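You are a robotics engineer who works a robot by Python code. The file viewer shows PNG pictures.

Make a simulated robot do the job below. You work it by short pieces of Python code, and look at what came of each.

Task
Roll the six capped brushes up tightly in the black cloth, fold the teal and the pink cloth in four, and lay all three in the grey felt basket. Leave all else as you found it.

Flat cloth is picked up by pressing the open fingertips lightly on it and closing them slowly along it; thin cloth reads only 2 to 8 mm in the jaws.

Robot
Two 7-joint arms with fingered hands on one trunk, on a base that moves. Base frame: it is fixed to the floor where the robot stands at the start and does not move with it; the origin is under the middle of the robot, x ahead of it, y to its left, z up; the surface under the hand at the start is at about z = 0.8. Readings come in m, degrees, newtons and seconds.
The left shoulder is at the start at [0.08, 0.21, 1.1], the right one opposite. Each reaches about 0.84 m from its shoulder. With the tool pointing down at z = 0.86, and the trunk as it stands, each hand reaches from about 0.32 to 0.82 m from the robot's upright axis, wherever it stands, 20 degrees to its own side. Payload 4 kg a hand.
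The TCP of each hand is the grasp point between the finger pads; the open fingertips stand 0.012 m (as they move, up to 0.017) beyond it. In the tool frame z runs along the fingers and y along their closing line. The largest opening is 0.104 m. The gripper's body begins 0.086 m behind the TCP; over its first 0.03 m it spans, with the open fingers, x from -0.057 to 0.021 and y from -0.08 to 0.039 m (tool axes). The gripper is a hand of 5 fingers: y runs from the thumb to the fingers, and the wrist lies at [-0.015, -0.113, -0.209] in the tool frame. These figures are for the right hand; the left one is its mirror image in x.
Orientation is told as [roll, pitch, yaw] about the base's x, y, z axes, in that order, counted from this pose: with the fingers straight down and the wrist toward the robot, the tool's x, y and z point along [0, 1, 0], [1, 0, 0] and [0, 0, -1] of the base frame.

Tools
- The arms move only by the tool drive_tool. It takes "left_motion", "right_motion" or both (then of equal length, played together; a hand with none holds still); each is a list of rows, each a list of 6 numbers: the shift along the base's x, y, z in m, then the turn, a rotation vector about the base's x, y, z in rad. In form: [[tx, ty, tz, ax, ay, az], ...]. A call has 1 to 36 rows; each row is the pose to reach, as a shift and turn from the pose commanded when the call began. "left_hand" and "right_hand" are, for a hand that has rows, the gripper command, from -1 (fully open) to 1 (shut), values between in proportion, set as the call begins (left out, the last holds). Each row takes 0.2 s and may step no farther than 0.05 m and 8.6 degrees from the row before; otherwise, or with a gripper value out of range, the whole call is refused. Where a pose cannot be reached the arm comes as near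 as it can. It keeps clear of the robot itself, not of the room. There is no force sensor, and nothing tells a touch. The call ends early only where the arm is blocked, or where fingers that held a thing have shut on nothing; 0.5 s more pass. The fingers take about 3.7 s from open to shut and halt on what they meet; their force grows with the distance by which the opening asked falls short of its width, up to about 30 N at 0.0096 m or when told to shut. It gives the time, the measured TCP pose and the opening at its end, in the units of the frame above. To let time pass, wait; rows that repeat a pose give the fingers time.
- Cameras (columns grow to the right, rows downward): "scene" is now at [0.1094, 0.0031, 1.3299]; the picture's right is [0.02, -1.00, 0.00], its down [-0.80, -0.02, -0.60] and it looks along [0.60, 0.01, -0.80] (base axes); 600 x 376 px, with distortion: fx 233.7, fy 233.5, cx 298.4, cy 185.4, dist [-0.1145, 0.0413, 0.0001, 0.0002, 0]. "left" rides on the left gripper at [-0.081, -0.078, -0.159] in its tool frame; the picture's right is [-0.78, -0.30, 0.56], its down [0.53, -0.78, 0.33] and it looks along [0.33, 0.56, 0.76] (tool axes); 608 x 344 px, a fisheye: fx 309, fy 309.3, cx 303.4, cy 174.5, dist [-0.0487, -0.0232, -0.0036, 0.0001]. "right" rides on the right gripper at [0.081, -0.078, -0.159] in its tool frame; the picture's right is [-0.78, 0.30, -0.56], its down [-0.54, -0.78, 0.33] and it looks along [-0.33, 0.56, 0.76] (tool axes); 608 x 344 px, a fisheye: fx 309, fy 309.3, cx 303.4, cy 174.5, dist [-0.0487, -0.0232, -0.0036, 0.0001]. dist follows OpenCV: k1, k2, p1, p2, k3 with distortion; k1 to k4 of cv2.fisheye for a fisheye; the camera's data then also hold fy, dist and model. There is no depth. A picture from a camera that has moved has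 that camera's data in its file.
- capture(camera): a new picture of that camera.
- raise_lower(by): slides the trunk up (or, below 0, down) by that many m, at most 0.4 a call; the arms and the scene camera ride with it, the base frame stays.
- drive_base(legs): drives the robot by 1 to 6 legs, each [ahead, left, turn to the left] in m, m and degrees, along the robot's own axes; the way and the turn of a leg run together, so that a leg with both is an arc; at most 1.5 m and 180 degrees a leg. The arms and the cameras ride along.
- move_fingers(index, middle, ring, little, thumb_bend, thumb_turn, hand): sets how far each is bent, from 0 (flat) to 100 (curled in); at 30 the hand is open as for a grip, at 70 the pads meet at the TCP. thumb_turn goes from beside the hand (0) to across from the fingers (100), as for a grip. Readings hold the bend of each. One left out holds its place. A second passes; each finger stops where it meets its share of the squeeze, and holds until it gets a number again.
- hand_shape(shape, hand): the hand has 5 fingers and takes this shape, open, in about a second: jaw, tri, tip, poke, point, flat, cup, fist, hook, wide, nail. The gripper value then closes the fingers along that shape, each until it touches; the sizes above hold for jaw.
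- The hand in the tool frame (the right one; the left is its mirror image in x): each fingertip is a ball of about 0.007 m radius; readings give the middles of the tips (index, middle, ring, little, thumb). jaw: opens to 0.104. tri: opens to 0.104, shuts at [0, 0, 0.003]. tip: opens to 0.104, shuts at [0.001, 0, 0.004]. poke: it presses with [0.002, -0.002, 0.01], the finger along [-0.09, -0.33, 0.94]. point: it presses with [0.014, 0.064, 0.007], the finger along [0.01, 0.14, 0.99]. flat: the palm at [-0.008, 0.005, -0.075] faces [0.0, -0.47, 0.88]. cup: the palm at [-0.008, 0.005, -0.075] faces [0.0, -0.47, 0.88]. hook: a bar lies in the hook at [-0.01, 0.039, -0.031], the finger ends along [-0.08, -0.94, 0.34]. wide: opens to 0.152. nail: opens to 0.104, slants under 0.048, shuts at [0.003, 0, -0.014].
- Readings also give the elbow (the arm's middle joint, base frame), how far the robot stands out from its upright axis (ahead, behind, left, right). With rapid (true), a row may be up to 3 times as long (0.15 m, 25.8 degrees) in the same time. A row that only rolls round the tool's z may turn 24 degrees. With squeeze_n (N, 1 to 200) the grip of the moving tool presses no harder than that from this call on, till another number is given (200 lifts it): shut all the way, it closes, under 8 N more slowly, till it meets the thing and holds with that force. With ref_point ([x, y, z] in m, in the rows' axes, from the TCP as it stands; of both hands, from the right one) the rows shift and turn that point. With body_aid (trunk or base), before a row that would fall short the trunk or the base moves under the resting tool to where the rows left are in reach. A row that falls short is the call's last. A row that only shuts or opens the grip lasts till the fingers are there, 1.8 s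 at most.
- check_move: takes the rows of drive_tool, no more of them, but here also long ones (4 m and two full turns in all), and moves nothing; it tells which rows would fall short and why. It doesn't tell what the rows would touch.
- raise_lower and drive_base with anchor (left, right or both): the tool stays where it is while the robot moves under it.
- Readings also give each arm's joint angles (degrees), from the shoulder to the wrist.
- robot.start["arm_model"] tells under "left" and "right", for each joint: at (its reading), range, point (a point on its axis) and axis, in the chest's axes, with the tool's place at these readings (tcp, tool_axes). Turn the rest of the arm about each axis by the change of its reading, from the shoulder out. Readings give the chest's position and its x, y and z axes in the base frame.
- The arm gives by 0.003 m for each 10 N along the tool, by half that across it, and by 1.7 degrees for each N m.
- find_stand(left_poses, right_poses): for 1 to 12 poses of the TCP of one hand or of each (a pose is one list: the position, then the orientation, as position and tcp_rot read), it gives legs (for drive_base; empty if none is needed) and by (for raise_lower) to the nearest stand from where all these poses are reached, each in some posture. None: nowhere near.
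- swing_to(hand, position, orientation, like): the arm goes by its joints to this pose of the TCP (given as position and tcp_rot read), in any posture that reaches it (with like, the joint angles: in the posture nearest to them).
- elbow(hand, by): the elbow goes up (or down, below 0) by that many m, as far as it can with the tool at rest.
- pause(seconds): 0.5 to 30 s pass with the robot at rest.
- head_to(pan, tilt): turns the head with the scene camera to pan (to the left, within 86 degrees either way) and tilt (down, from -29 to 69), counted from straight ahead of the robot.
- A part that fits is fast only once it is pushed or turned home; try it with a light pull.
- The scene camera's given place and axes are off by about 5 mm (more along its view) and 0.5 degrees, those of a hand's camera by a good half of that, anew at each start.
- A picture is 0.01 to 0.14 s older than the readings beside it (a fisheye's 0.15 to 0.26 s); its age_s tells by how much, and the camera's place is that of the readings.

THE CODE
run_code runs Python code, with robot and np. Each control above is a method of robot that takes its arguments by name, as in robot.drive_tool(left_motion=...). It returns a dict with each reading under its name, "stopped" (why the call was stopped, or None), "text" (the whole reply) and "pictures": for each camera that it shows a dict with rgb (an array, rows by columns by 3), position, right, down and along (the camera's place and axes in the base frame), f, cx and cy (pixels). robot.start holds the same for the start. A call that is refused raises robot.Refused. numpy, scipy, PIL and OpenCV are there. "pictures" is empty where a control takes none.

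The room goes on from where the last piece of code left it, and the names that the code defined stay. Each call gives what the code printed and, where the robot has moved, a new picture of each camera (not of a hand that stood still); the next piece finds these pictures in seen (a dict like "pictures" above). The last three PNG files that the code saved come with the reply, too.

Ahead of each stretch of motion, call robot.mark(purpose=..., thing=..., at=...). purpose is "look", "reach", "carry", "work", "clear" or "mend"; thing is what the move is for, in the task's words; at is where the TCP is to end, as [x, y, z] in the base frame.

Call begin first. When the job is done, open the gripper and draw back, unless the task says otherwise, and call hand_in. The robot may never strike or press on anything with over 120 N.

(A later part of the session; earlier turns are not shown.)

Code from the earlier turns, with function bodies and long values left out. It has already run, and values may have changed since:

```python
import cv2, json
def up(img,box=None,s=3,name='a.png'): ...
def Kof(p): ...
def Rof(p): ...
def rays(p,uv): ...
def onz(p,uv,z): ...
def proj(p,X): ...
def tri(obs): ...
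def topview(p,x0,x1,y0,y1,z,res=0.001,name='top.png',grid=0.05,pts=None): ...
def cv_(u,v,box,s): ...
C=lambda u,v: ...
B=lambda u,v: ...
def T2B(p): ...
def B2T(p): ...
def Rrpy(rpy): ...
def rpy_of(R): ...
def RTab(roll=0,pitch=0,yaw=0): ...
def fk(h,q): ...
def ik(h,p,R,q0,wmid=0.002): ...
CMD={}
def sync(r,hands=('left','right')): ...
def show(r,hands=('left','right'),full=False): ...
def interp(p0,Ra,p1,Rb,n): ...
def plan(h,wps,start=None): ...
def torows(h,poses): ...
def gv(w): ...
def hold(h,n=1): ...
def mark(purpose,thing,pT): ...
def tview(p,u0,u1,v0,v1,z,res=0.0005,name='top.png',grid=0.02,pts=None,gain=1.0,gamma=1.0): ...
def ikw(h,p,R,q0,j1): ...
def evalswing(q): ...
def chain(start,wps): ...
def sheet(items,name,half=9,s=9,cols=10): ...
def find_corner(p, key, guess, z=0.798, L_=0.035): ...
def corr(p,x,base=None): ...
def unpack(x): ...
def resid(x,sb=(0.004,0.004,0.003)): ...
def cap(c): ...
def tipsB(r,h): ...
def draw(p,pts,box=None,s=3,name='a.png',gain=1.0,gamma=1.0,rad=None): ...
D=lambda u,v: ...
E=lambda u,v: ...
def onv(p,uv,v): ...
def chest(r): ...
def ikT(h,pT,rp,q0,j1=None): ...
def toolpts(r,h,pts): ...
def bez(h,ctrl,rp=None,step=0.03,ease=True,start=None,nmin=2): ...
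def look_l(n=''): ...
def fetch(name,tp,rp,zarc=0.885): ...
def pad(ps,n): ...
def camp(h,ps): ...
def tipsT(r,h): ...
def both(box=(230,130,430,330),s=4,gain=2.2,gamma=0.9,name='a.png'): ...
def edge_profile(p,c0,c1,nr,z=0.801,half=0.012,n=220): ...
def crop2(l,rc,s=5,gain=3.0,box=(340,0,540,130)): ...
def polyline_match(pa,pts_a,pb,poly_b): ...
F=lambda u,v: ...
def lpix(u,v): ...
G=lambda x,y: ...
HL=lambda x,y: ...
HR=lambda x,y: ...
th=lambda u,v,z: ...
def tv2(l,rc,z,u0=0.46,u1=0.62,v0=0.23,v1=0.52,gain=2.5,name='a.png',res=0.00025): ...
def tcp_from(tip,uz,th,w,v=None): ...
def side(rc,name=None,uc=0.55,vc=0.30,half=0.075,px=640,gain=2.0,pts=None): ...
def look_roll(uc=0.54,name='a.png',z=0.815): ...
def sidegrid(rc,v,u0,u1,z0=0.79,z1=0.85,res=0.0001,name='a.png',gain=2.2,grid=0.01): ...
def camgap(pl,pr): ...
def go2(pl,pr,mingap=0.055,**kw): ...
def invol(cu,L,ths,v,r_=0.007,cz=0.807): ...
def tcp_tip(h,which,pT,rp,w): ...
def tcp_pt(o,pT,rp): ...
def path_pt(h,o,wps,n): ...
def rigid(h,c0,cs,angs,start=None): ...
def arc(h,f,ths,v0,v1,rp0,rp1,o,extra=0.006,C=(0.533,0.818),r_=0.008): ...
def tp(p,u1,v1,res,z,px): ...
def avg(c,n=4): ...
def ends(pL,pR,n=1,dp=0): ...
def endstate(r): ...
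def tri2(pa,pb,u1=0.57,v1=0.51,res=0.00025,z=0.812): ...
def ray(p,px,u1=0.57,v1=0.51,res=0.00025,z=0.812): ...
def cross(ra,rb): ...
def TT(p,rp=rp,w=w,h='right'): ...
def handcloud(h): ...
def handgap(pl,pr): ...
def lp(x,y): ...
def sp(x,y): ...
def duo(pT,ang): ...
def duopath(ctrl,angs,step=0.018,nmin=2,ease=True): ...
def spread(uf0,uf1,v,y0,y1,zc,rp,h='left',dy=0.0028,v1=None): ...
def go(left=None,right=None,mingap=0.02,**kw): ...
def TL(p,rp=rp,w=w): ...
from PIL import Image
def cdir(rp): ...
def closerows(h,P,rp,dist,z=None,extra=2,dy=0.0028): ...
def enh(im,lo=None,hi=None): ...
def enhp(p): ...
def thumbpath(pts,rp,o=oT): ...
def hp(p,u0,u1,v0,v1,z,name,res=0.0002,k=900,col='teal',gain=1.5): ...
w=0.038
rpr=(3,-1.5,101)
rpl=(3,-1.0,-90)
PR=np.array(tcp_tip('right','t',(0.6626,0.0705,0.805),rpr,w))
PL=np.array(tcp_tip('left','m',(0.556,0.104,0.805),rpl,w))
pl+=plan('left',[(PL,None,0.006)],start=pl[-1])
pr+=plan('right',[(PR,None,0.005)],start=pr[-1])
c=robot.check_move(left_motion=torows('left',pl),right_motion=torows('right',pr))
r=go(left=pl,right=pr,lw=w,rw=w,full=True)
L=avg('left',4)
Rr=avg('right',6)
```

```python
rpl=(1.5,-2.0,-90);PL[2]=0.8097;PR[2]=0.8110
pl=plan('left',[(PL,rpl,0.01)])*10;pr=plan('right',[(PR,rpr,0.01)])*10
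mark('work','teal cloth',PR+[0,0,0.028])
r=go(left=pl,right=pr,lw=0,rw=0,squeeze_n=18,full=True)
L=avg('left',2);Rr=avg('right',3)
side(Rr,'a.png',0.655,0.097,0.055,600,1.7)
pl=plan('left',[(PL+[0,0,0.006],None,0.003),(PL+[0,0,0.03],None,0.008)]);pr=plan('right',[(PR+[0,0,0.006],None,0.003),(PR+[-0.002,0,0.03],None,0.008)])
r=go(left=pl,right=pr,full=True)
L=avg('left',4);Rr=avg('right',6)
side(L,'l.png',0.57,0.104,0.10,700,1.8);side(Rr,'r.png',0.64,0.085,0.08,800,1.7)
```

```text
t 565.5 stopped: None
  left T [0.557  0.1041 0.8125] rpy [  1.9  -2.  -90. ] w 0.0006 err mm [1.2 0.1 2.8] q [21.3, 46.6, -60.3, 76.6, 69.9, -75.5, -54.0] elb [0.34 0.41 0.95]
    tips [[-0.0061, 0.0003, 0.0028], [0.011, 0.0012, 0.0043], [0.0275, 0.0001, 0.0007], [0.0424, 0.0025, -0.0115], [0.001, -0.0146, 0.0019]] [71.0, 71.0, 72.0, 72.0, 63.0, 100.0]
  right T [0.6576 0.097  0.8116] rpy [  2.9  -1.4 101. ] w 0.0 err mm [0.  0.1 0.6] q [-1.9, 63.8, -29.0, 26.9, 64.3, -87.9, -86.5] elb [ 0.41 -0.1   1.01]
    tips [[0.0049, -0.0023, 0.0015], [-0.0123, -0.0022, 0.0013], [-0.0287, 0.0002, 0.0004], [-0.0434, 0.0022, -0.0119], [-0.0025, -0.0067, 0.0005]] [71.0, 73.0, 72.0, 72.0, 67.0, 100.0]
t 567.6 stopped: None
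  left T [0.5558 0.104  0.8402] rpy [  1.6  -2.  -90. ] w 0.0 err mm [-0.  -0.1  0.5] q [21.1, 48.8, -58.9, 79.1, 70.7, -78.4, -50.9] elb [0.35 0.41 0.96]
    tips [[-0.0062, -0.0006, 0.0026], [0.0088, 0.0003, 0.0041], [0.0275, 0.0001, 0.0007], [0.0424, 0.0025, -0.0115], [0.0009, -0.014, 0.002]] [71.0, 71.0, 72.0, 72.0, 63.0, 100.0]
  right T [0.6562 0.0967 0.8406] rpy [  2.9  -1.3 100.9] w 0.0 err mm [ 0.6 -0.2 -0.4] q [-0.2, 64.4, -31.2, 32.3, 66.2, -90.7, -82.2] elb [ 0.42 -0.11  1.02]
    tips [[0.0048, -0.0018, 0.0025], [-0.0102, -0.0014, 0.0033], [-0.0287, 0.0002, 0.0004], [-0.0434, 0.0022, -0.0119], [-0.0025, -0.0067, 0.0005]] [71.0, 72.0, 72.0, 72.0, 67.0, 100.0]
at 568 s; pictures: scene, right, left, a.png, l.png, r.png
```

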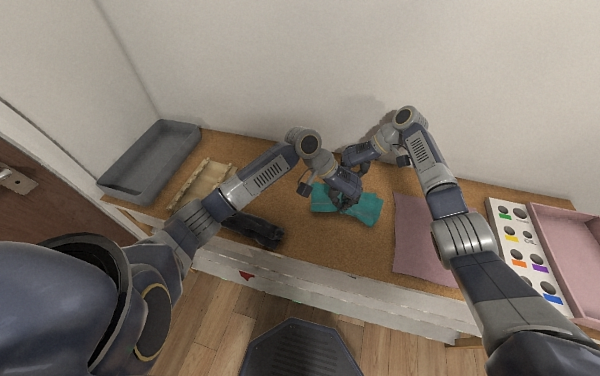

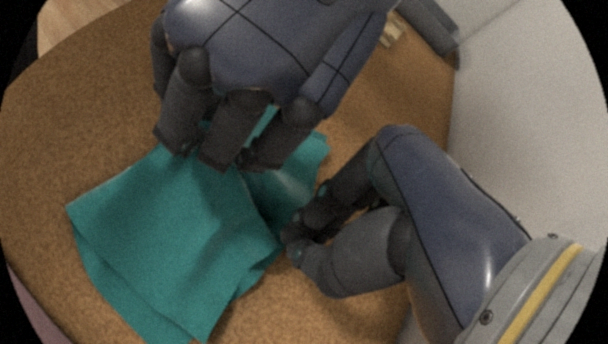

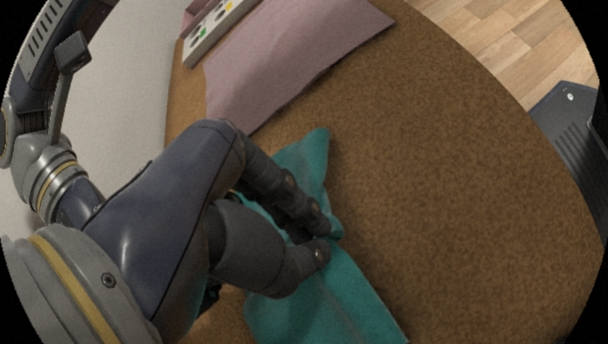

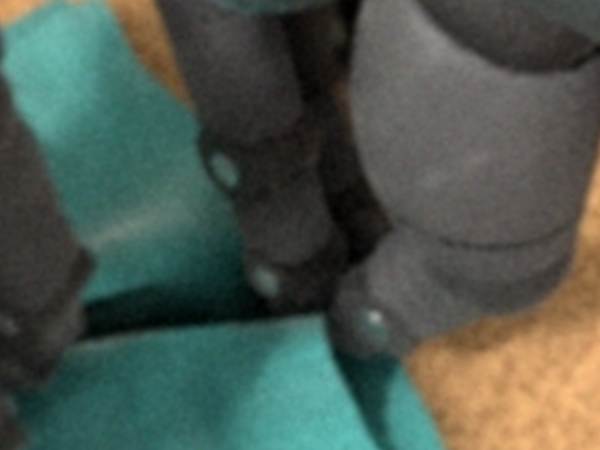

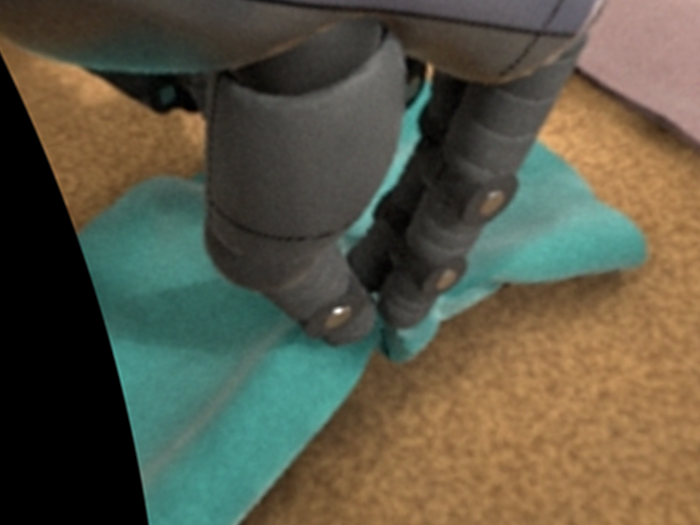

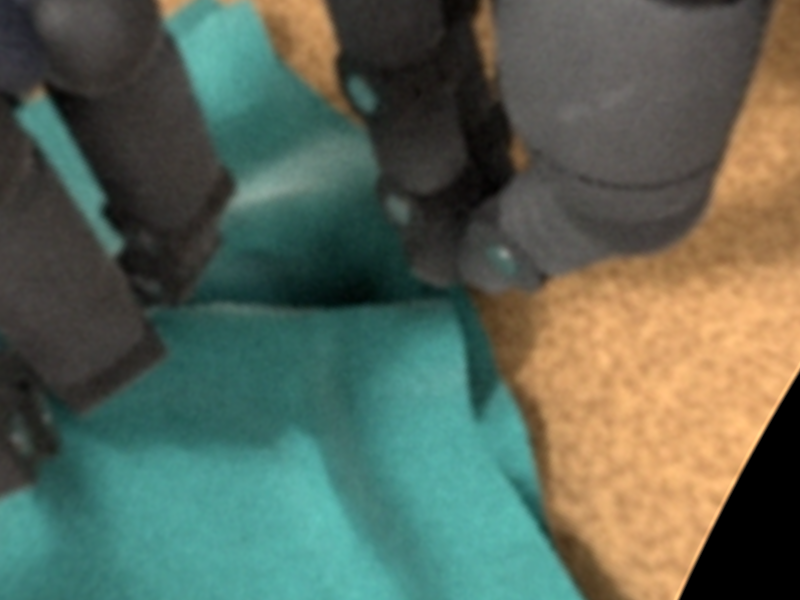

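```python
L=avg('left',8);Rr=avg('right',12);S=avg('scene',10)
draw(Rr,None,(190,150,370,344),5,'r.png',1.8);draw(S,None,(300,165,395,235),10,'t.png',1.6);draw(L,None,(170,230,330,344),6,'l.png',2.0)
print(B2T(Rr['position']),tipsT(r,'right'))
```

```text
[0.599  0.0017 0.9975] [[0.6517 0.0941 0.8383]
 [0.6663 0.0974 0.8368]
 [0.6843 0.1024 0.8388]
 [0.699  0.107  0.8503]
 [0.6599 0.0906 0.8398]]
at 568 s; pictures: r.png, t.png, l.png
```

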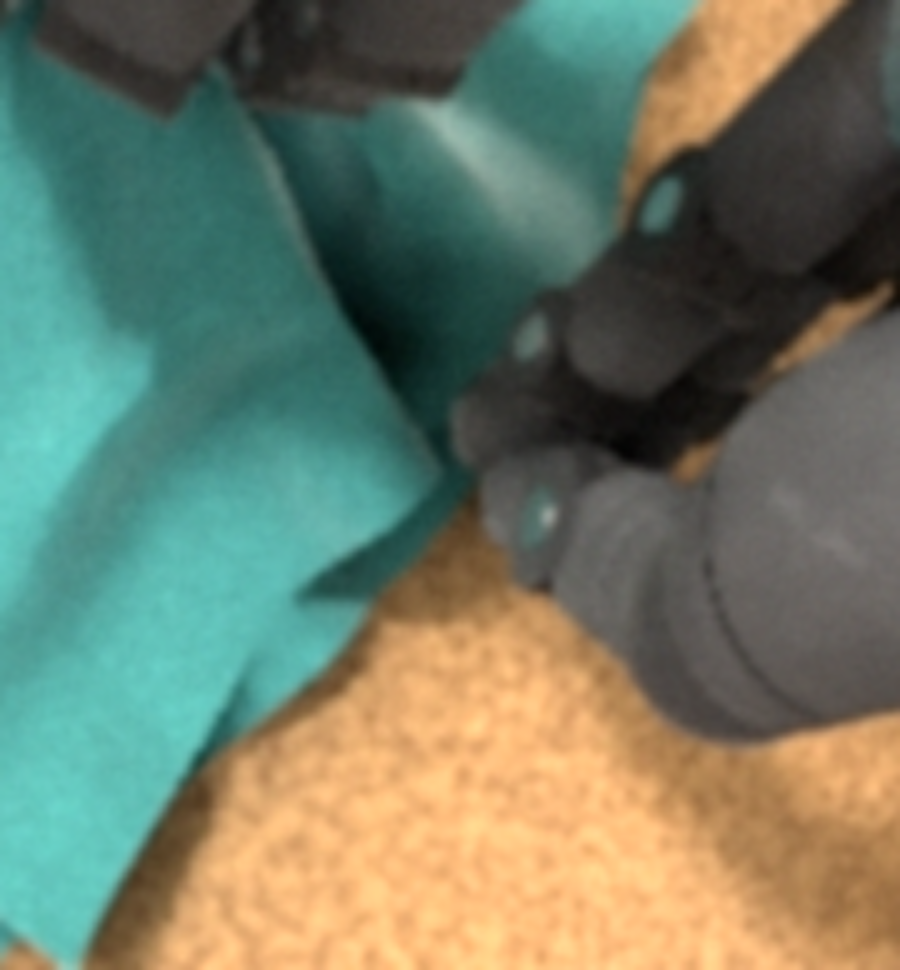

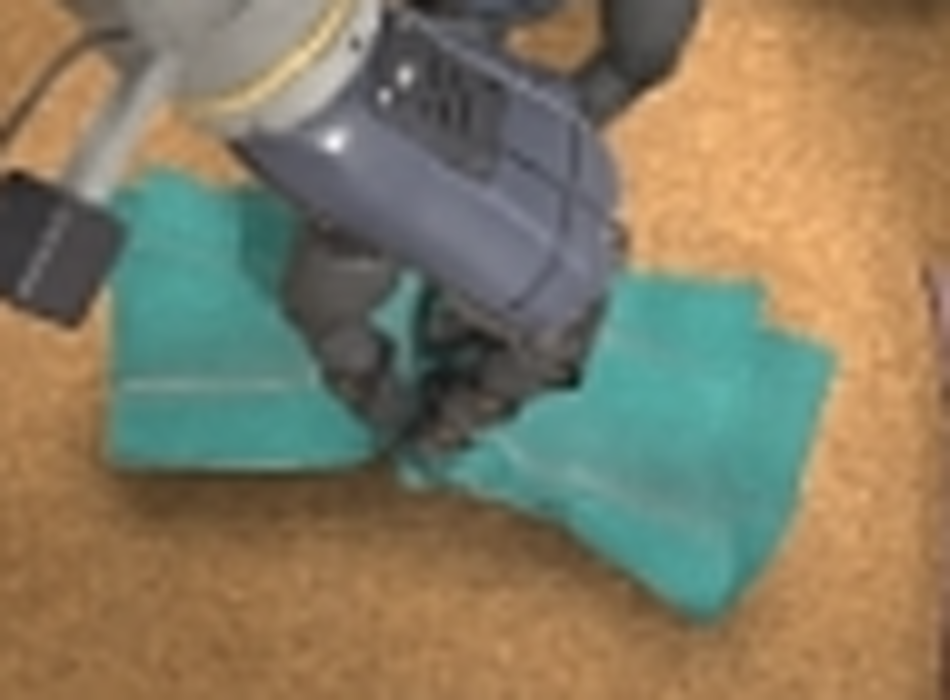

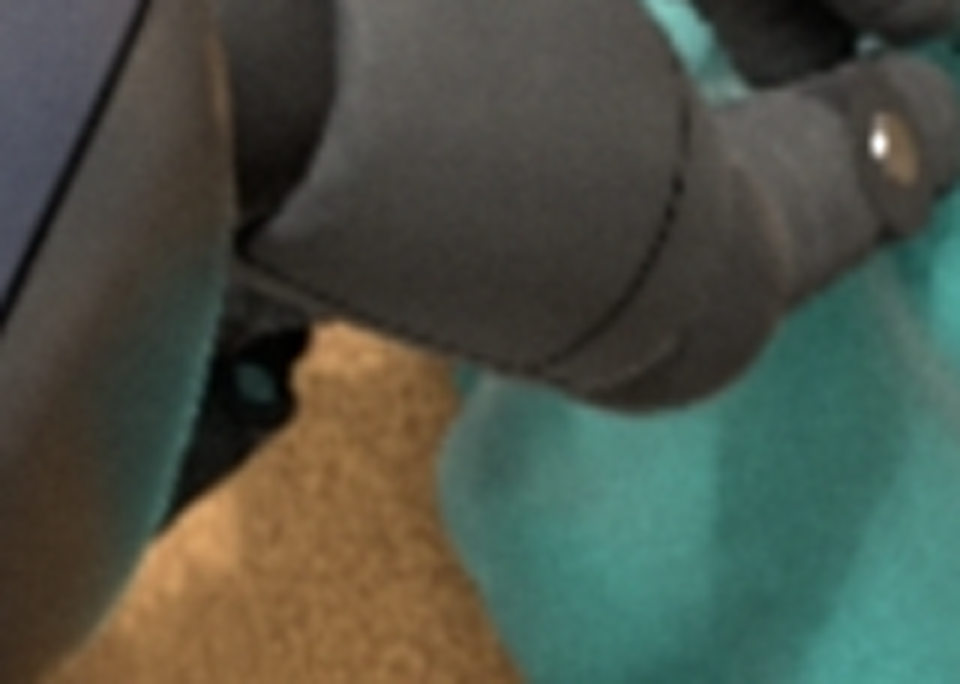

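```python
tview(Rr,0.52,0.70,-0.05,0.25,0.802,0.0003,'r.png',0.02,gain=1.7)
tview(L,0.50,0.70,-0.05,0.25,0.802,0.0003,'l.png',0.02,gain=1.9)
tview(S,0.50,0.70,-0.05,0.25,0.802,0.0003,'t.png',0.02,gain=1.5)
print(B2T(L['position']),B2T(S['position']))
```

```text
[0.4722 0.1862 0.9914] [0.1865 0.1274 1.3951]
at 568 s; pictures: r.png, l.png, t.png
```

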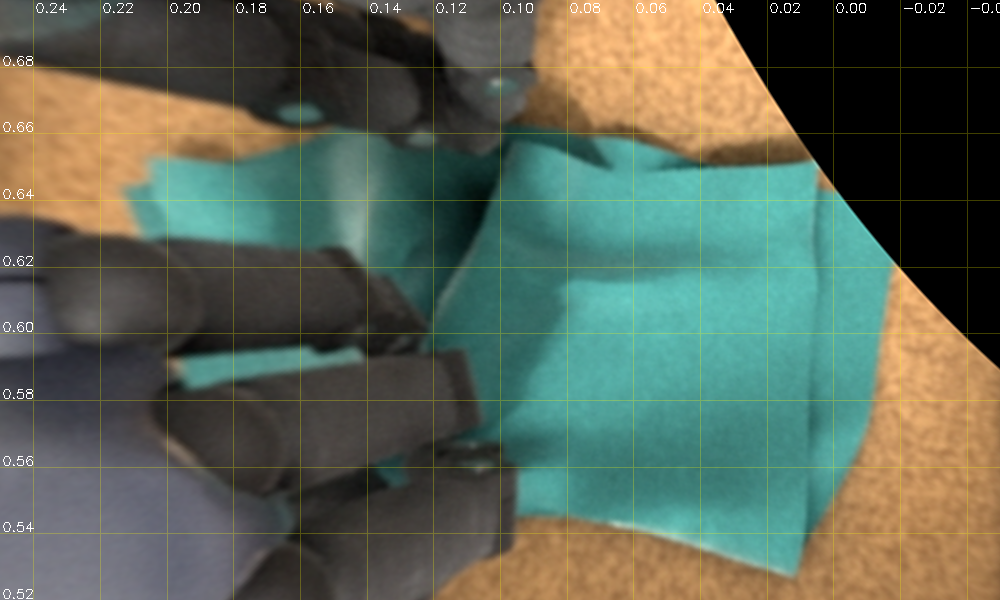

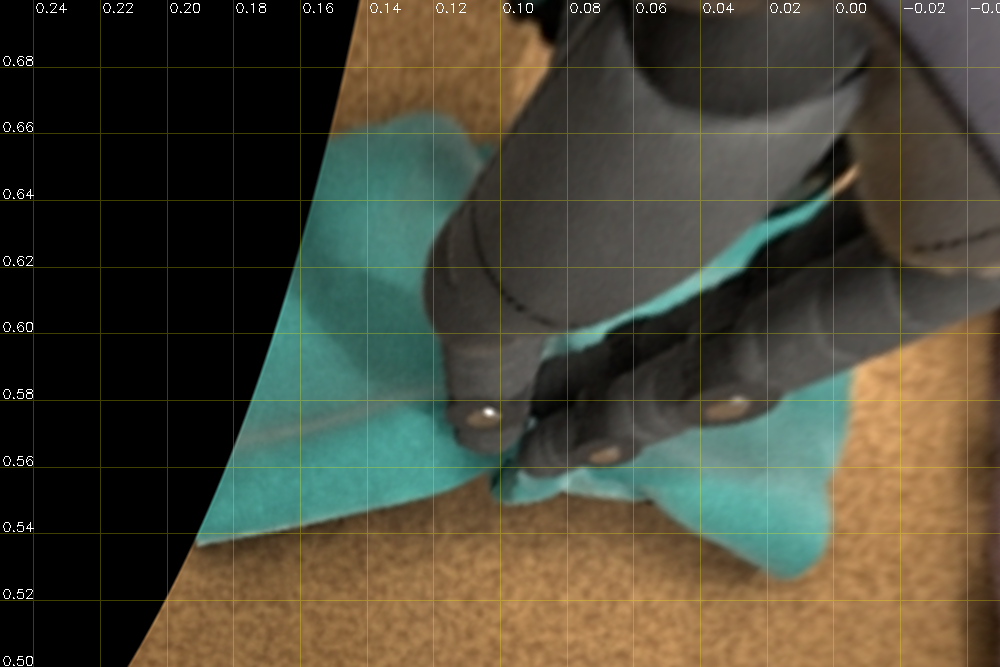

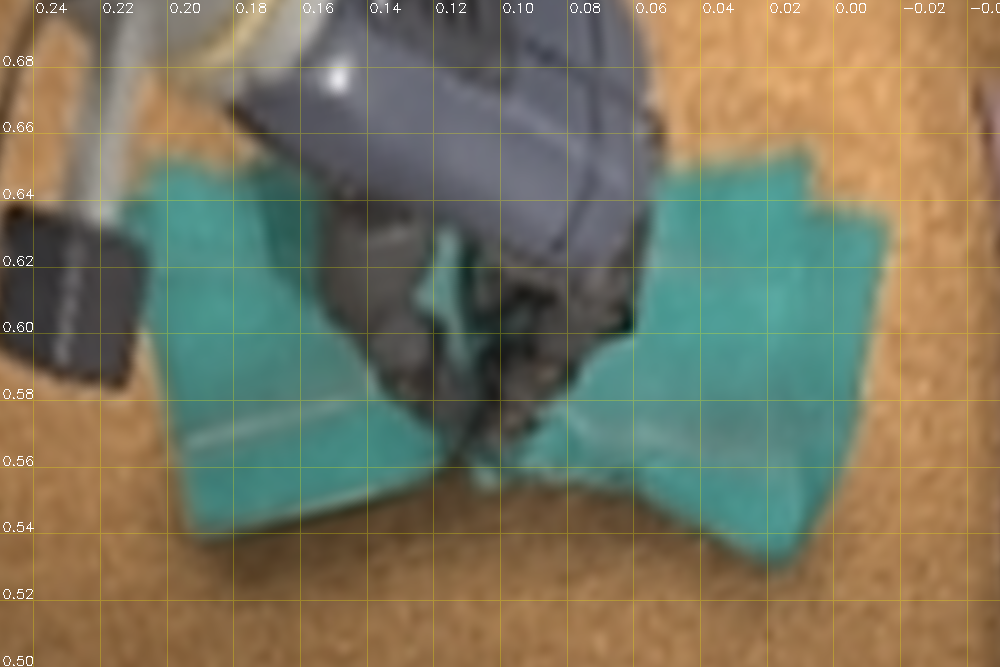

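```python
rpl=(20,-2,-90);rpr=(16,-1.5,92)
pl=bez('left',[(0.566,0.103,0.872),(0.585,0.102,0.895)],rpl,0.012,nmin=7)
pr=bez('right',[(0.675,0.097,0.85),(0.676,0.097,0.85)],rpr,0.012,nmin=4)
print(handgap(pl,pr).round(3))
mark('work','teal cloth',(0.585,0.102,0.895))
r=go2(pl,pr,rw=0.045)
L=avg('left',5);Rr=avg('right',6);S=avg('scene',5)
side(Rr,'r.png',0.63,0.09,0.10,800,1.7);draw(S,None,(300,155,395,235),9,'t.png',1.6);side(L,'l.png',0.60,0.11,0.11,700,1.9)
print(B2T(Rr['position']),B2T(L['position']))
```

```text
[0.034 0.05  0.052 0.054 0.052 0.048 0.045]
cam gap 0.230 7 4 right hand would fall short: row 3, 4, 5, 6, 7 (row 3: joint 4 at its end (1 is at the shoulder); short by 0.003 m and 2.0 degrees; no clear posture reaches the last pose from here; it does with the base 0.1 m ahead and 0.0 to the left; it does with the tool turned by [18.0, -23.0, -6.0] degrees about the base axes; with body_aid the robot looks for a place from which the rows are in reach)
right hand would fall short: row 3, 4, 5, 6, 7 (row 3: joint 4 at its end (1 is at the shoulder); short by 0.003 m and 2.0 degrees; no clear posture reaches the last pose from here; it does with the base 0.1 m ahead and 0.0 to the left; it does with the tool turned by [18.0, -23.0, -6.0] degrees about the base axes; with body_aid the robot looks for a place from which the rows are in reach)
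left fingertips at the last pose, as now bent (base frame): [[0.589, 0.03, 0.89], [0.603, 0.027, 0.894], [0.618, 0.026, 0.904], [0.628, 0.024, 0.921], [0.597, 0.043, 0.893]]
right fingertips at the last pose, as now bent (base frame): [[0.677, 0.011, 0.849], [0.691, 0.01, 0.844], [0.71, 0.01, 0.842], [0.727, 0.011, 0.85], [0.684, 0.006, 0.848]]
Traceback (most recent call last):
  File "code278", line 6, in <module>
    r=go2(pl,pr,rw=0.045)
  File "code67", line 7, in go2
    if g<mingap or not t.startswith('every'): print(c['text']);raise RuntimeError('not moved')
                                                               ^^^^^^^^^^^^^^^^^^^^^^^^^^^^^^^
RuntimeError: not moved
at 568 s; pictures: scene
```

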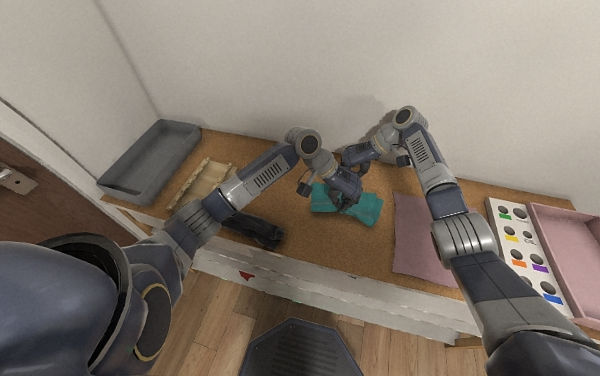

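```python
rpl=(20,-2,-90);rpr=(12,-1.5,88)
pl=bez('left',[(0.560,0.103,0.872),(0.573,0.102,0.894)],rpl,0.012,nmin=7)
pr=bez('right',[(0.656,0.096,0.85),(0.652,0.095,0.852)],rpr,0.012,nmin=4)
print(handgap(pl,pr).round(3))
mark('work','teal cloth',(0.573,0.102,0.894))
r=go2(pl,pr,rw=0.045)
L=avg('left',5);Rr=avg('right',6);S=avg('scene',5)
side(Rr,'r.png',0.62,0.09,0.10,800,1.7);draw(S,None,(300,155,395,235),9,'t.png',1.6);side(L,'l.png',0.60,0.11,0.11,700,1.9)
print(B2T(Rr['position']),B2T(L['position']))
```

```text
[0.03  0.041 0.037 0.036 0.035 0.035 0.035]
cam gap 0.227 7 4 every row is in reach
t 569.3 stopped: None
  left T [0.5729 0.102  0.8942] rpy [ 19.7  -2.  -90.2] w 0.0 err mm [-0.1 -0.   0.2] q [25.0, 49.3, -60.8, 93.5, 60.3, -73.2, -48.5] elb [0.34 0.43 0.96]
  right T [0.6524 0.0949 0.8517] rpy [12.  -1.6 88.1] w 0.0454 err mm [ 0.4 -0.1 -0.3] q [0.5, 64.7, -29.0, 31.9, 66.2, -91.1, -67.8] elb [ 0.42 -0.11  1.02]
[0.6017 0.0134 1.0181] [0.4458 0.1832 1.0116]
at 569 s; pictures: scene, right, left, r.png, t.png, l.png
```

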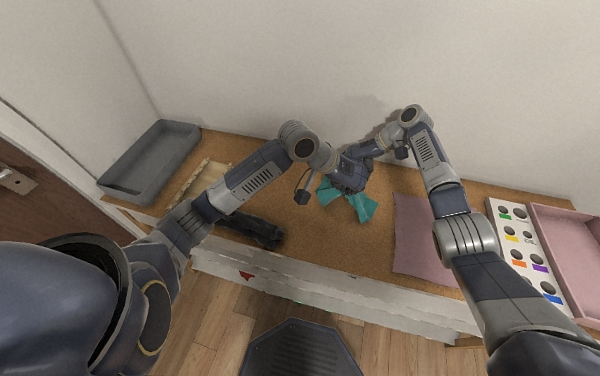

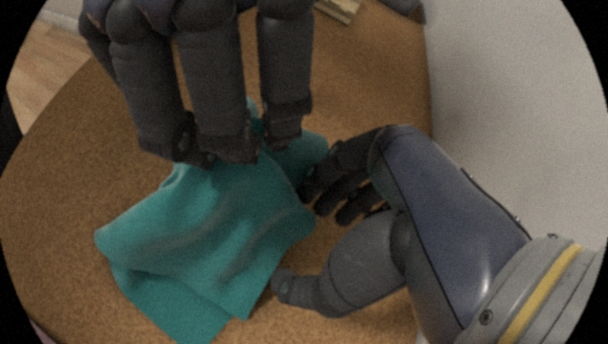

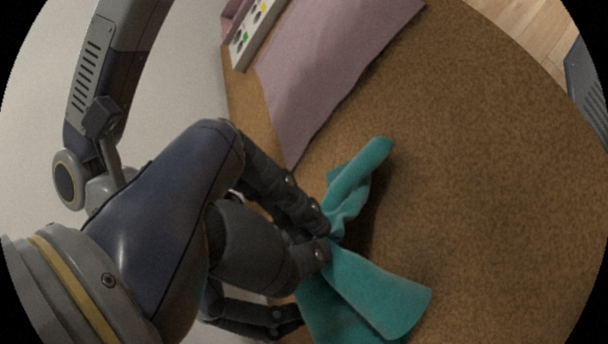

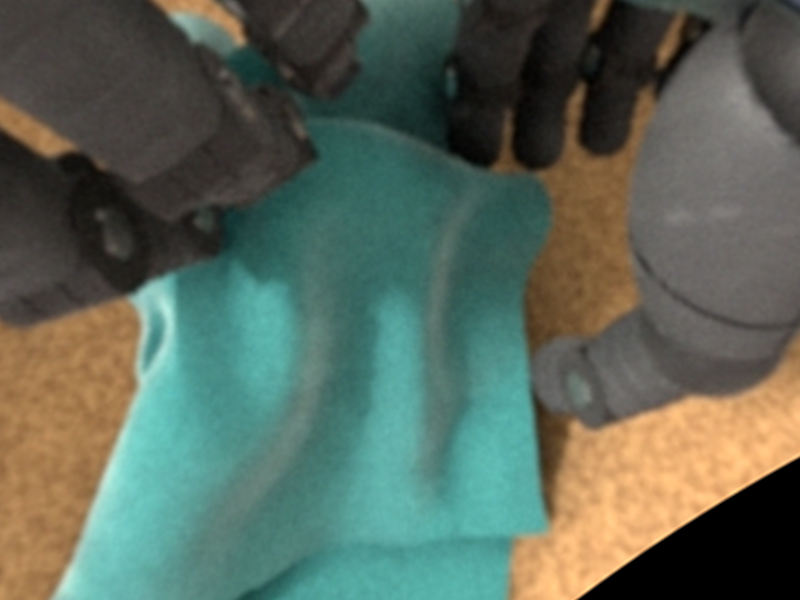

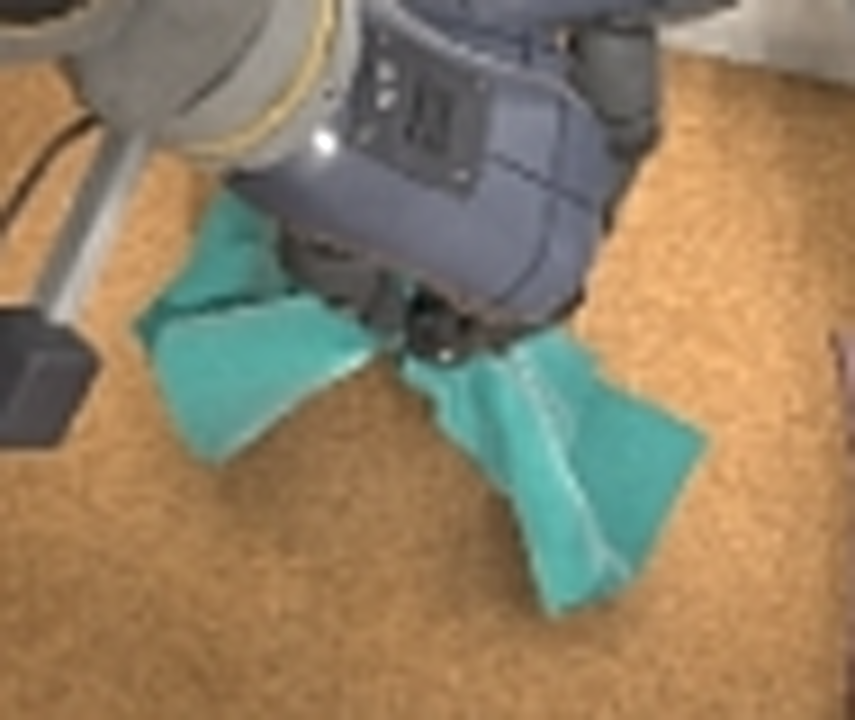

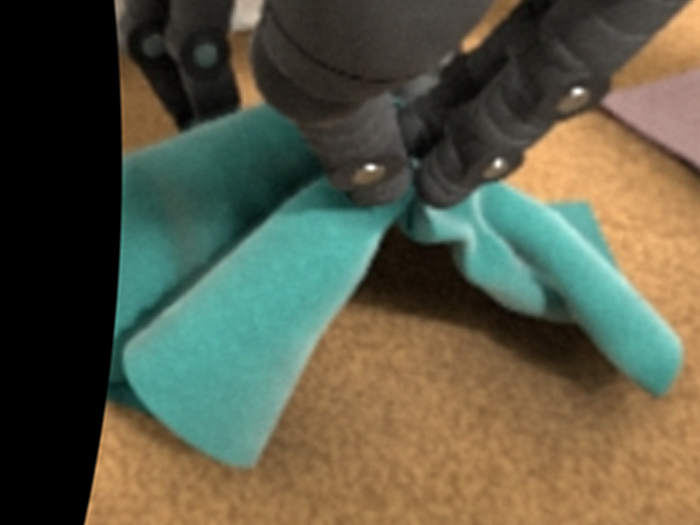

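```python
Rr=avg('right',12);L=avg('left',8)
tview(Rr,0.50,0.70,-0.03,0.23,0.802,0.0003,'r.png',0.02,gain=1.7)
tview(L,0.48,0.72,-0.05,0.25,0.802,0.0003,'l.png',0.02,gain=1.9)
draw(L,None,(180,120,450,344),4,'a.png',2.1)
print(tipsT(r,'right'),tipsT(r,'left'))
```

```text
[[0.6466 0.1255 0.8501]
 [0.6625 0.1241 0.8466]
 [0.6813 0.123  0.8466]
 [0.6986 0.1255 0.8569]
 [0.6509 0.0638 0.8477]] [[0.5679 0.1025 0.8896]
 [0.5826 0.1016 0.8933]
 [0.599  0.1021 0.9028]
 [0.6089 0.1002 0.9194]
 [0.5745 0.1159 0.8921]]
at 569 s; pictures: r.png, l.png, a.png
```

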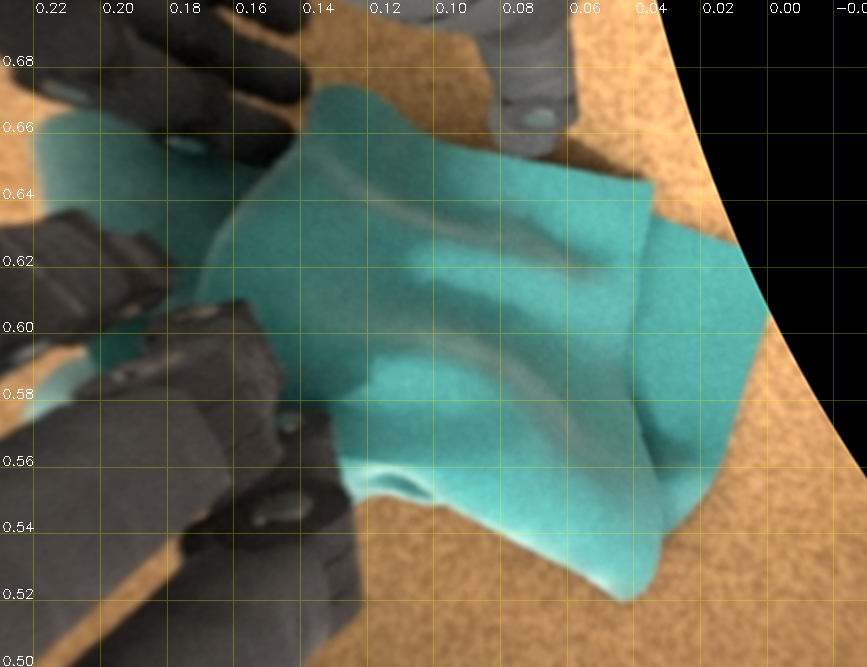

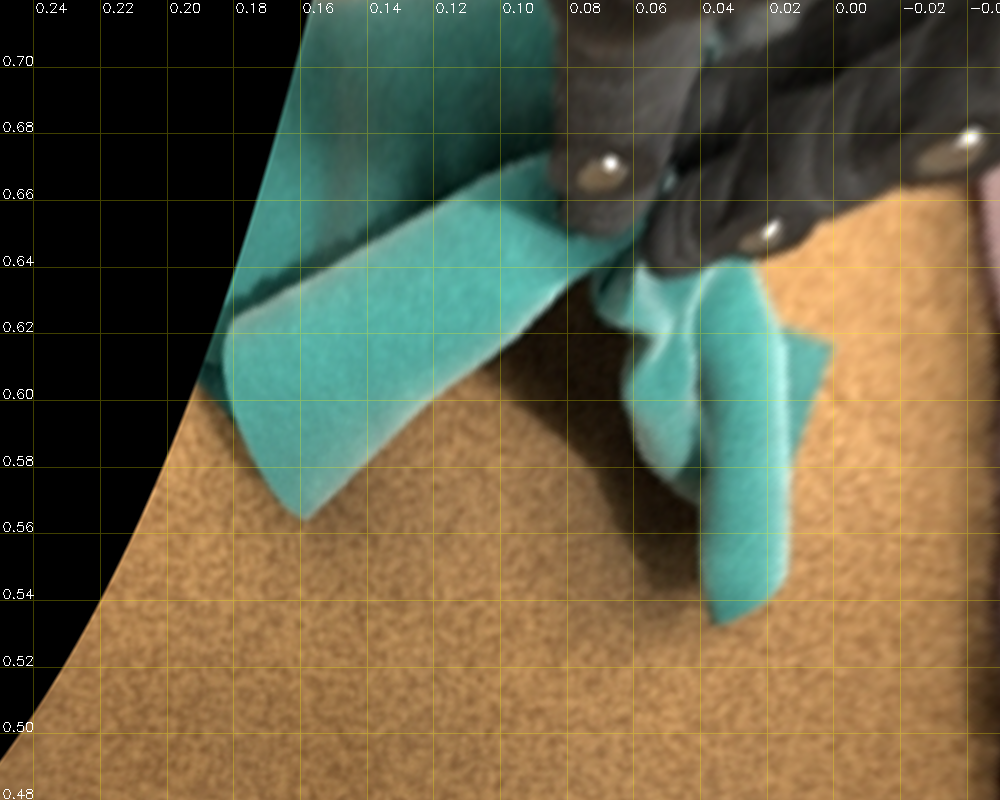

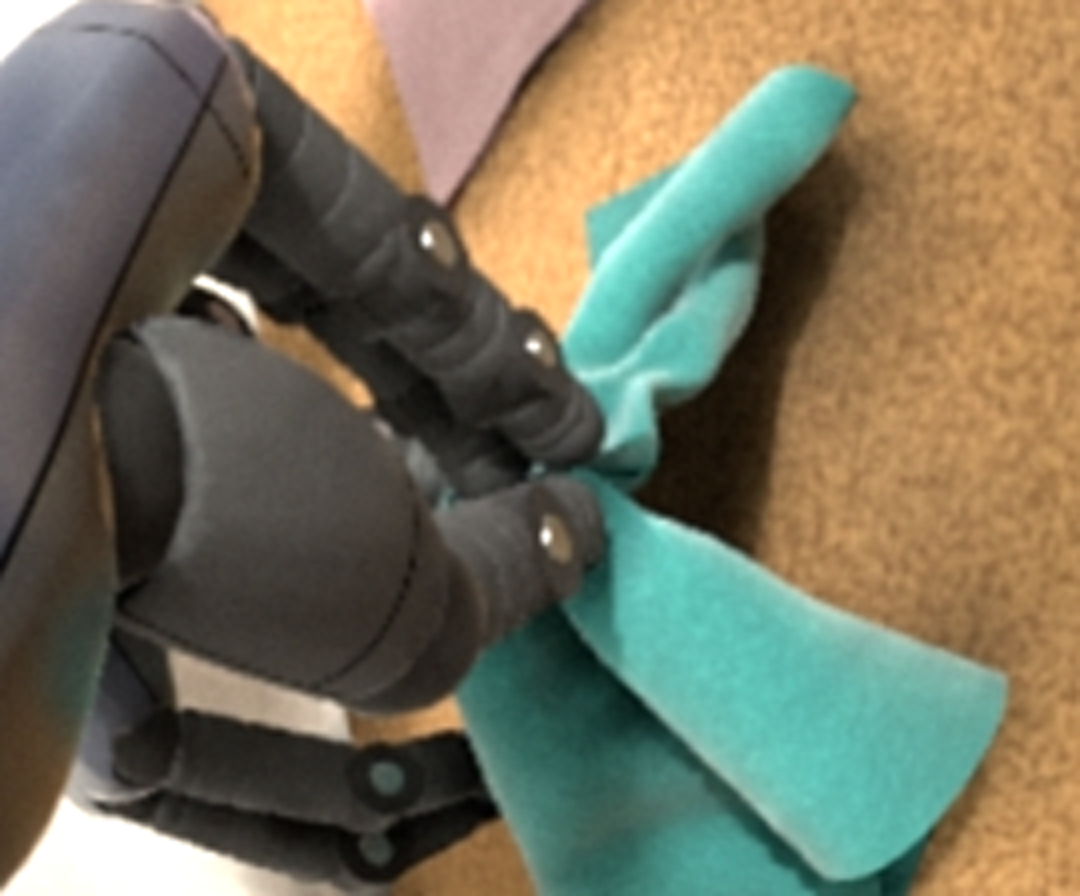

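```python
pr=bez('right',[(0.655,0.07,0.89),(0.62,-0.03,0.90),(0.56,-0.04,0.89)],(3,-10,35),0.035)
pl=[CMD['left']]*3
pl+=bez('left',[(0.548,0.103,0.872),(0.528,0.104,0.822)],(2,-2,-90),0.012,nmin=8)
print(handgap(pl,pr).round(3))
mark('mend','teal cloth',(0.528,0.104,0.822))
r=go2(pl,pr,rw=0.036)
L=avg('left',4);Rr=avg('right',5);S=avg('scene',5)
side(Rr,'r.png',0.57,0.09,0.13,800,1.6);tview(S,0.46,0.70,-0.05,0.25,0.803,0.0003,'t.png',0.02,gain=1.5);side(L,'l.png',0.55,0.11,0.12,700,1.9)
```

```text
[0.036 0.033 0.029 0.012 0.02  0.024 0.026 0.031 0.037 0.04  0.043 0.044 0.046]
cam gap 0.231 13 9 every row is in reach
Traceback (most recent call last):
  File "code281", line 6, in <module>
    r=go2(pl,pr,rw=0.036)
  File "code67", line 8, in go2
    return go(left=pl,right=pr,**kw)
  File "code224", line 5, in go
    if g<mingap: raise RuntimeError('hands too close %.3f'%g)
                 ^^^^^^^^^^^^^^^^^^^^^^^^^^^^^^^^^^^^^^^^^^^^
RuntimeError: hands too close 0.012
at 569 s; pictures: scene
```

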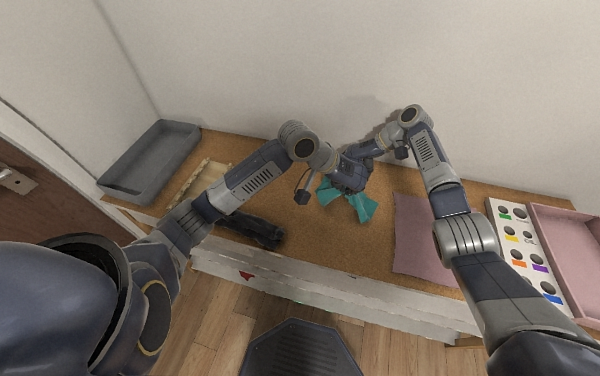

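```python
pr=plan('right',[((0.658,0.07,0.876),(10,-3,85),0.02),((0.645,0.01,0.892),(7,-6,70),0.03)])
pr+=bez('right',[(0.62,-0.05,0.90),(0.56,-0.05,0.89)],(3,-10,35),0.035,start=pr[-1],ease=False)
pl=[CMD['left']]*2
pl+=bez('left',[(0.548,0.103,0.872),(0.528,0.104,0.822)],(2,-2,-90),0.012,nmin=8)
print(handgap(pl,pr).round(3))
r=go2(pl,pr,rw=0.036)
L=avg('left',4);Rr=avg('right',5);S=avg('scene',5)
side(Rr,'r.png',0.57,0.09,0.13,800,1.6);tview(S,0.46,0.70,-0.05,0.25,0.803,0.0003,'t.png',0.02,gain=1.5);side(L,'l.png',0.55,0.11,0.12,700,1.9)
```

```text
[0.041 0.046 0.03  0.025 0.035 0.042 0.043 0.044 0.047 0.052 0.054 0.055]
cam gap 0.243 12 10 every row is in reach
t 572.3 stopped: None
  left T [0.5281 0.1041 0.8224] rpy [  2.2  -2.1 -90. ] w 0.0 err mm [0.1 0.1 0.4] q [25.3, 44.0, -63.0, 84.9, 67.7, -76.8, -49.7] elb [0.32 0.42 0.94]
  right T [ 0.5601 -0.0497  0.8896] rpy [  2.9 -10.   35. ] w 0.0364 err mm [ 0.1  0.3 -0.4] q [32.2, 21.4, -25.7, 109.3, 38.8, -88.2, -25.5] elb [ 0.23 -0.16  0.88]
at 572 s; pictures: scene, right, left, r.png, t.png, l.png
```

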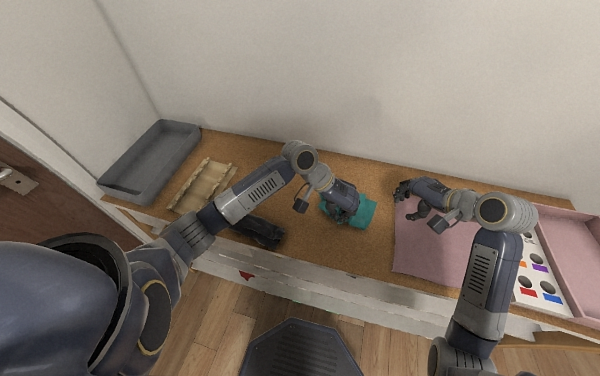

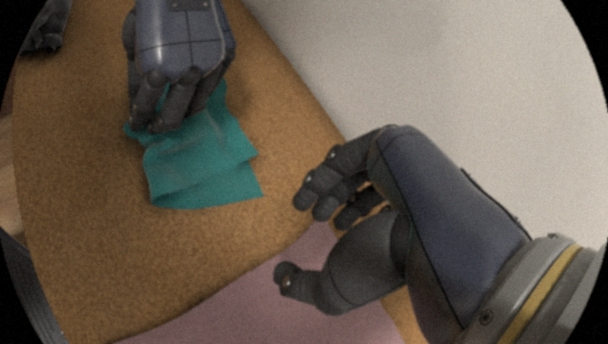

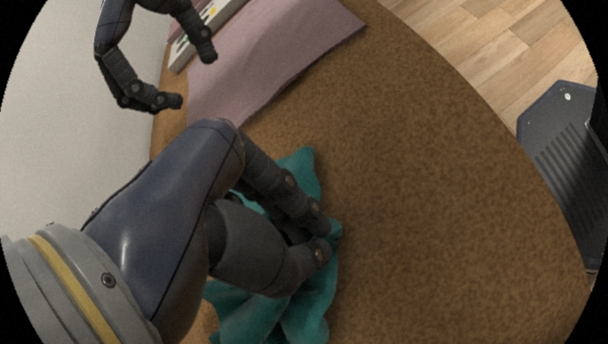

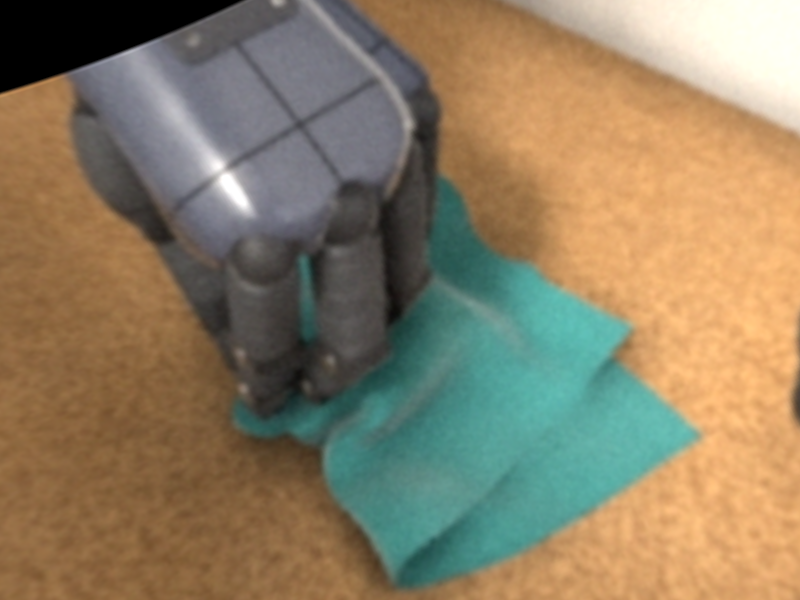

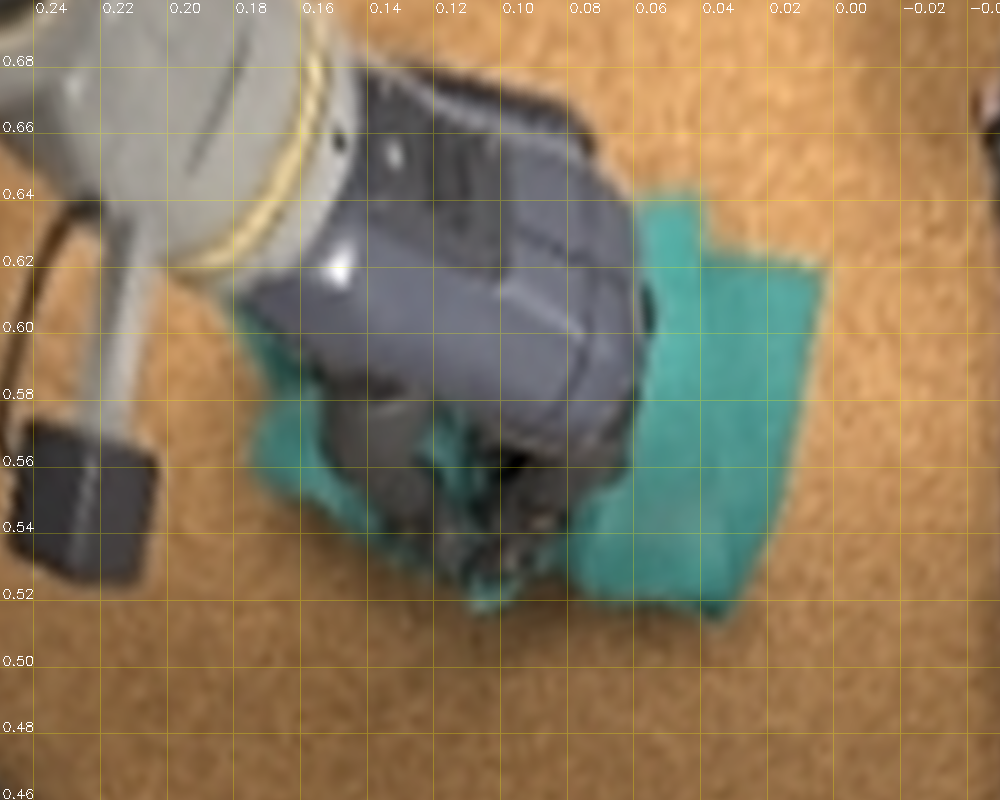

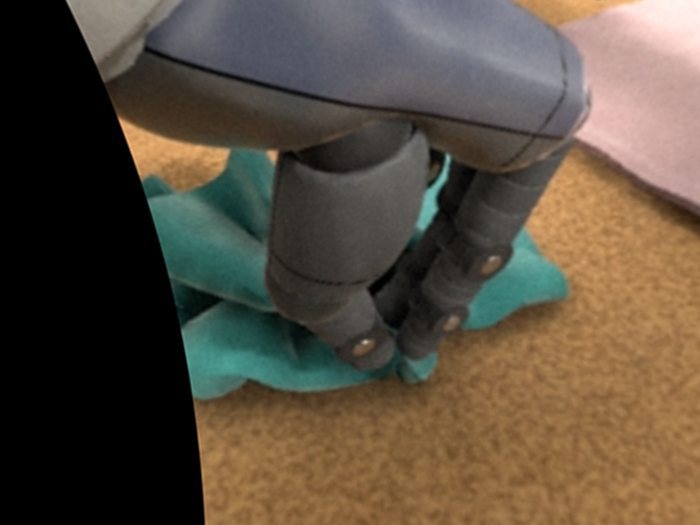

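```python
mark('mend','teal cloth',(0.555,0.185,0.875))
pl=plan('left',[((0.528,0.105,0.828),None,0.01,3)]);pl+=bez('left',[(0.528,0.11,0.875),(0.555,0.19,0.875)],(-2,-6,-35),0.025,start=pl[-1])
pr=[CMD['right']]*5+bez('right',[(0.525,0.0,0.872)],(2,-6,22),0.02)
print(handgap(pl,pr).round(3))
r=go2(pl,pr,lw=0.036)
L=avg('left',6);Rr=avg('right',8);S=avg('scene',6)
tview(Rr,0.48,0.70,-0.03,0.23,0.803,0.0003,'r.png',0.02,gain=1.6);tview(L,0.48,0.70,-0.03,0.23,0.803,0.0003,'l.png',0.02,gain=1.9);tview(S,0.48,0.70,-0.03,0.23,0.803,0.0003,'t.png',0.02,gain=1.5)
print(B2T(Rr['position']),B2T(L['position']))
```

```text
[0.055 0.055 0.055 0.058 0.063 0.065 0.064 0.061 0.063 0.074 0.089 0.1  ]
cam gap 0.148 12 10 every row is in reach
t 575.2 stopped: None
  left T [0.5555 0.1905 0.8746] rpy [ -2.1  -6.2 -35.2] w 0.0363 err mm [ 0.5  0.5 -0.4] q [40.2, 31.7, -59.4, 107.9, 35.5, -78.0, -1.7] elb [0.25 0.43 0.9 ]
  right T [ 0.5251 -0.0002  0.8723] rpy [ 2.  -5.9 22.1] w 0.0364 err mm [ 0.1 -0.2  0.3] q [23.2, 12.5, -32.6, 118.7, 15.2, -86.3, -4.7] elb [ 0.19 -0.13  0.86]
[0.4098 0.0366 1.021 ] [0.4367 0.1838 1.0244]
at 575 s; pictures: scene, right, left, r.png, l.png, t.png
```

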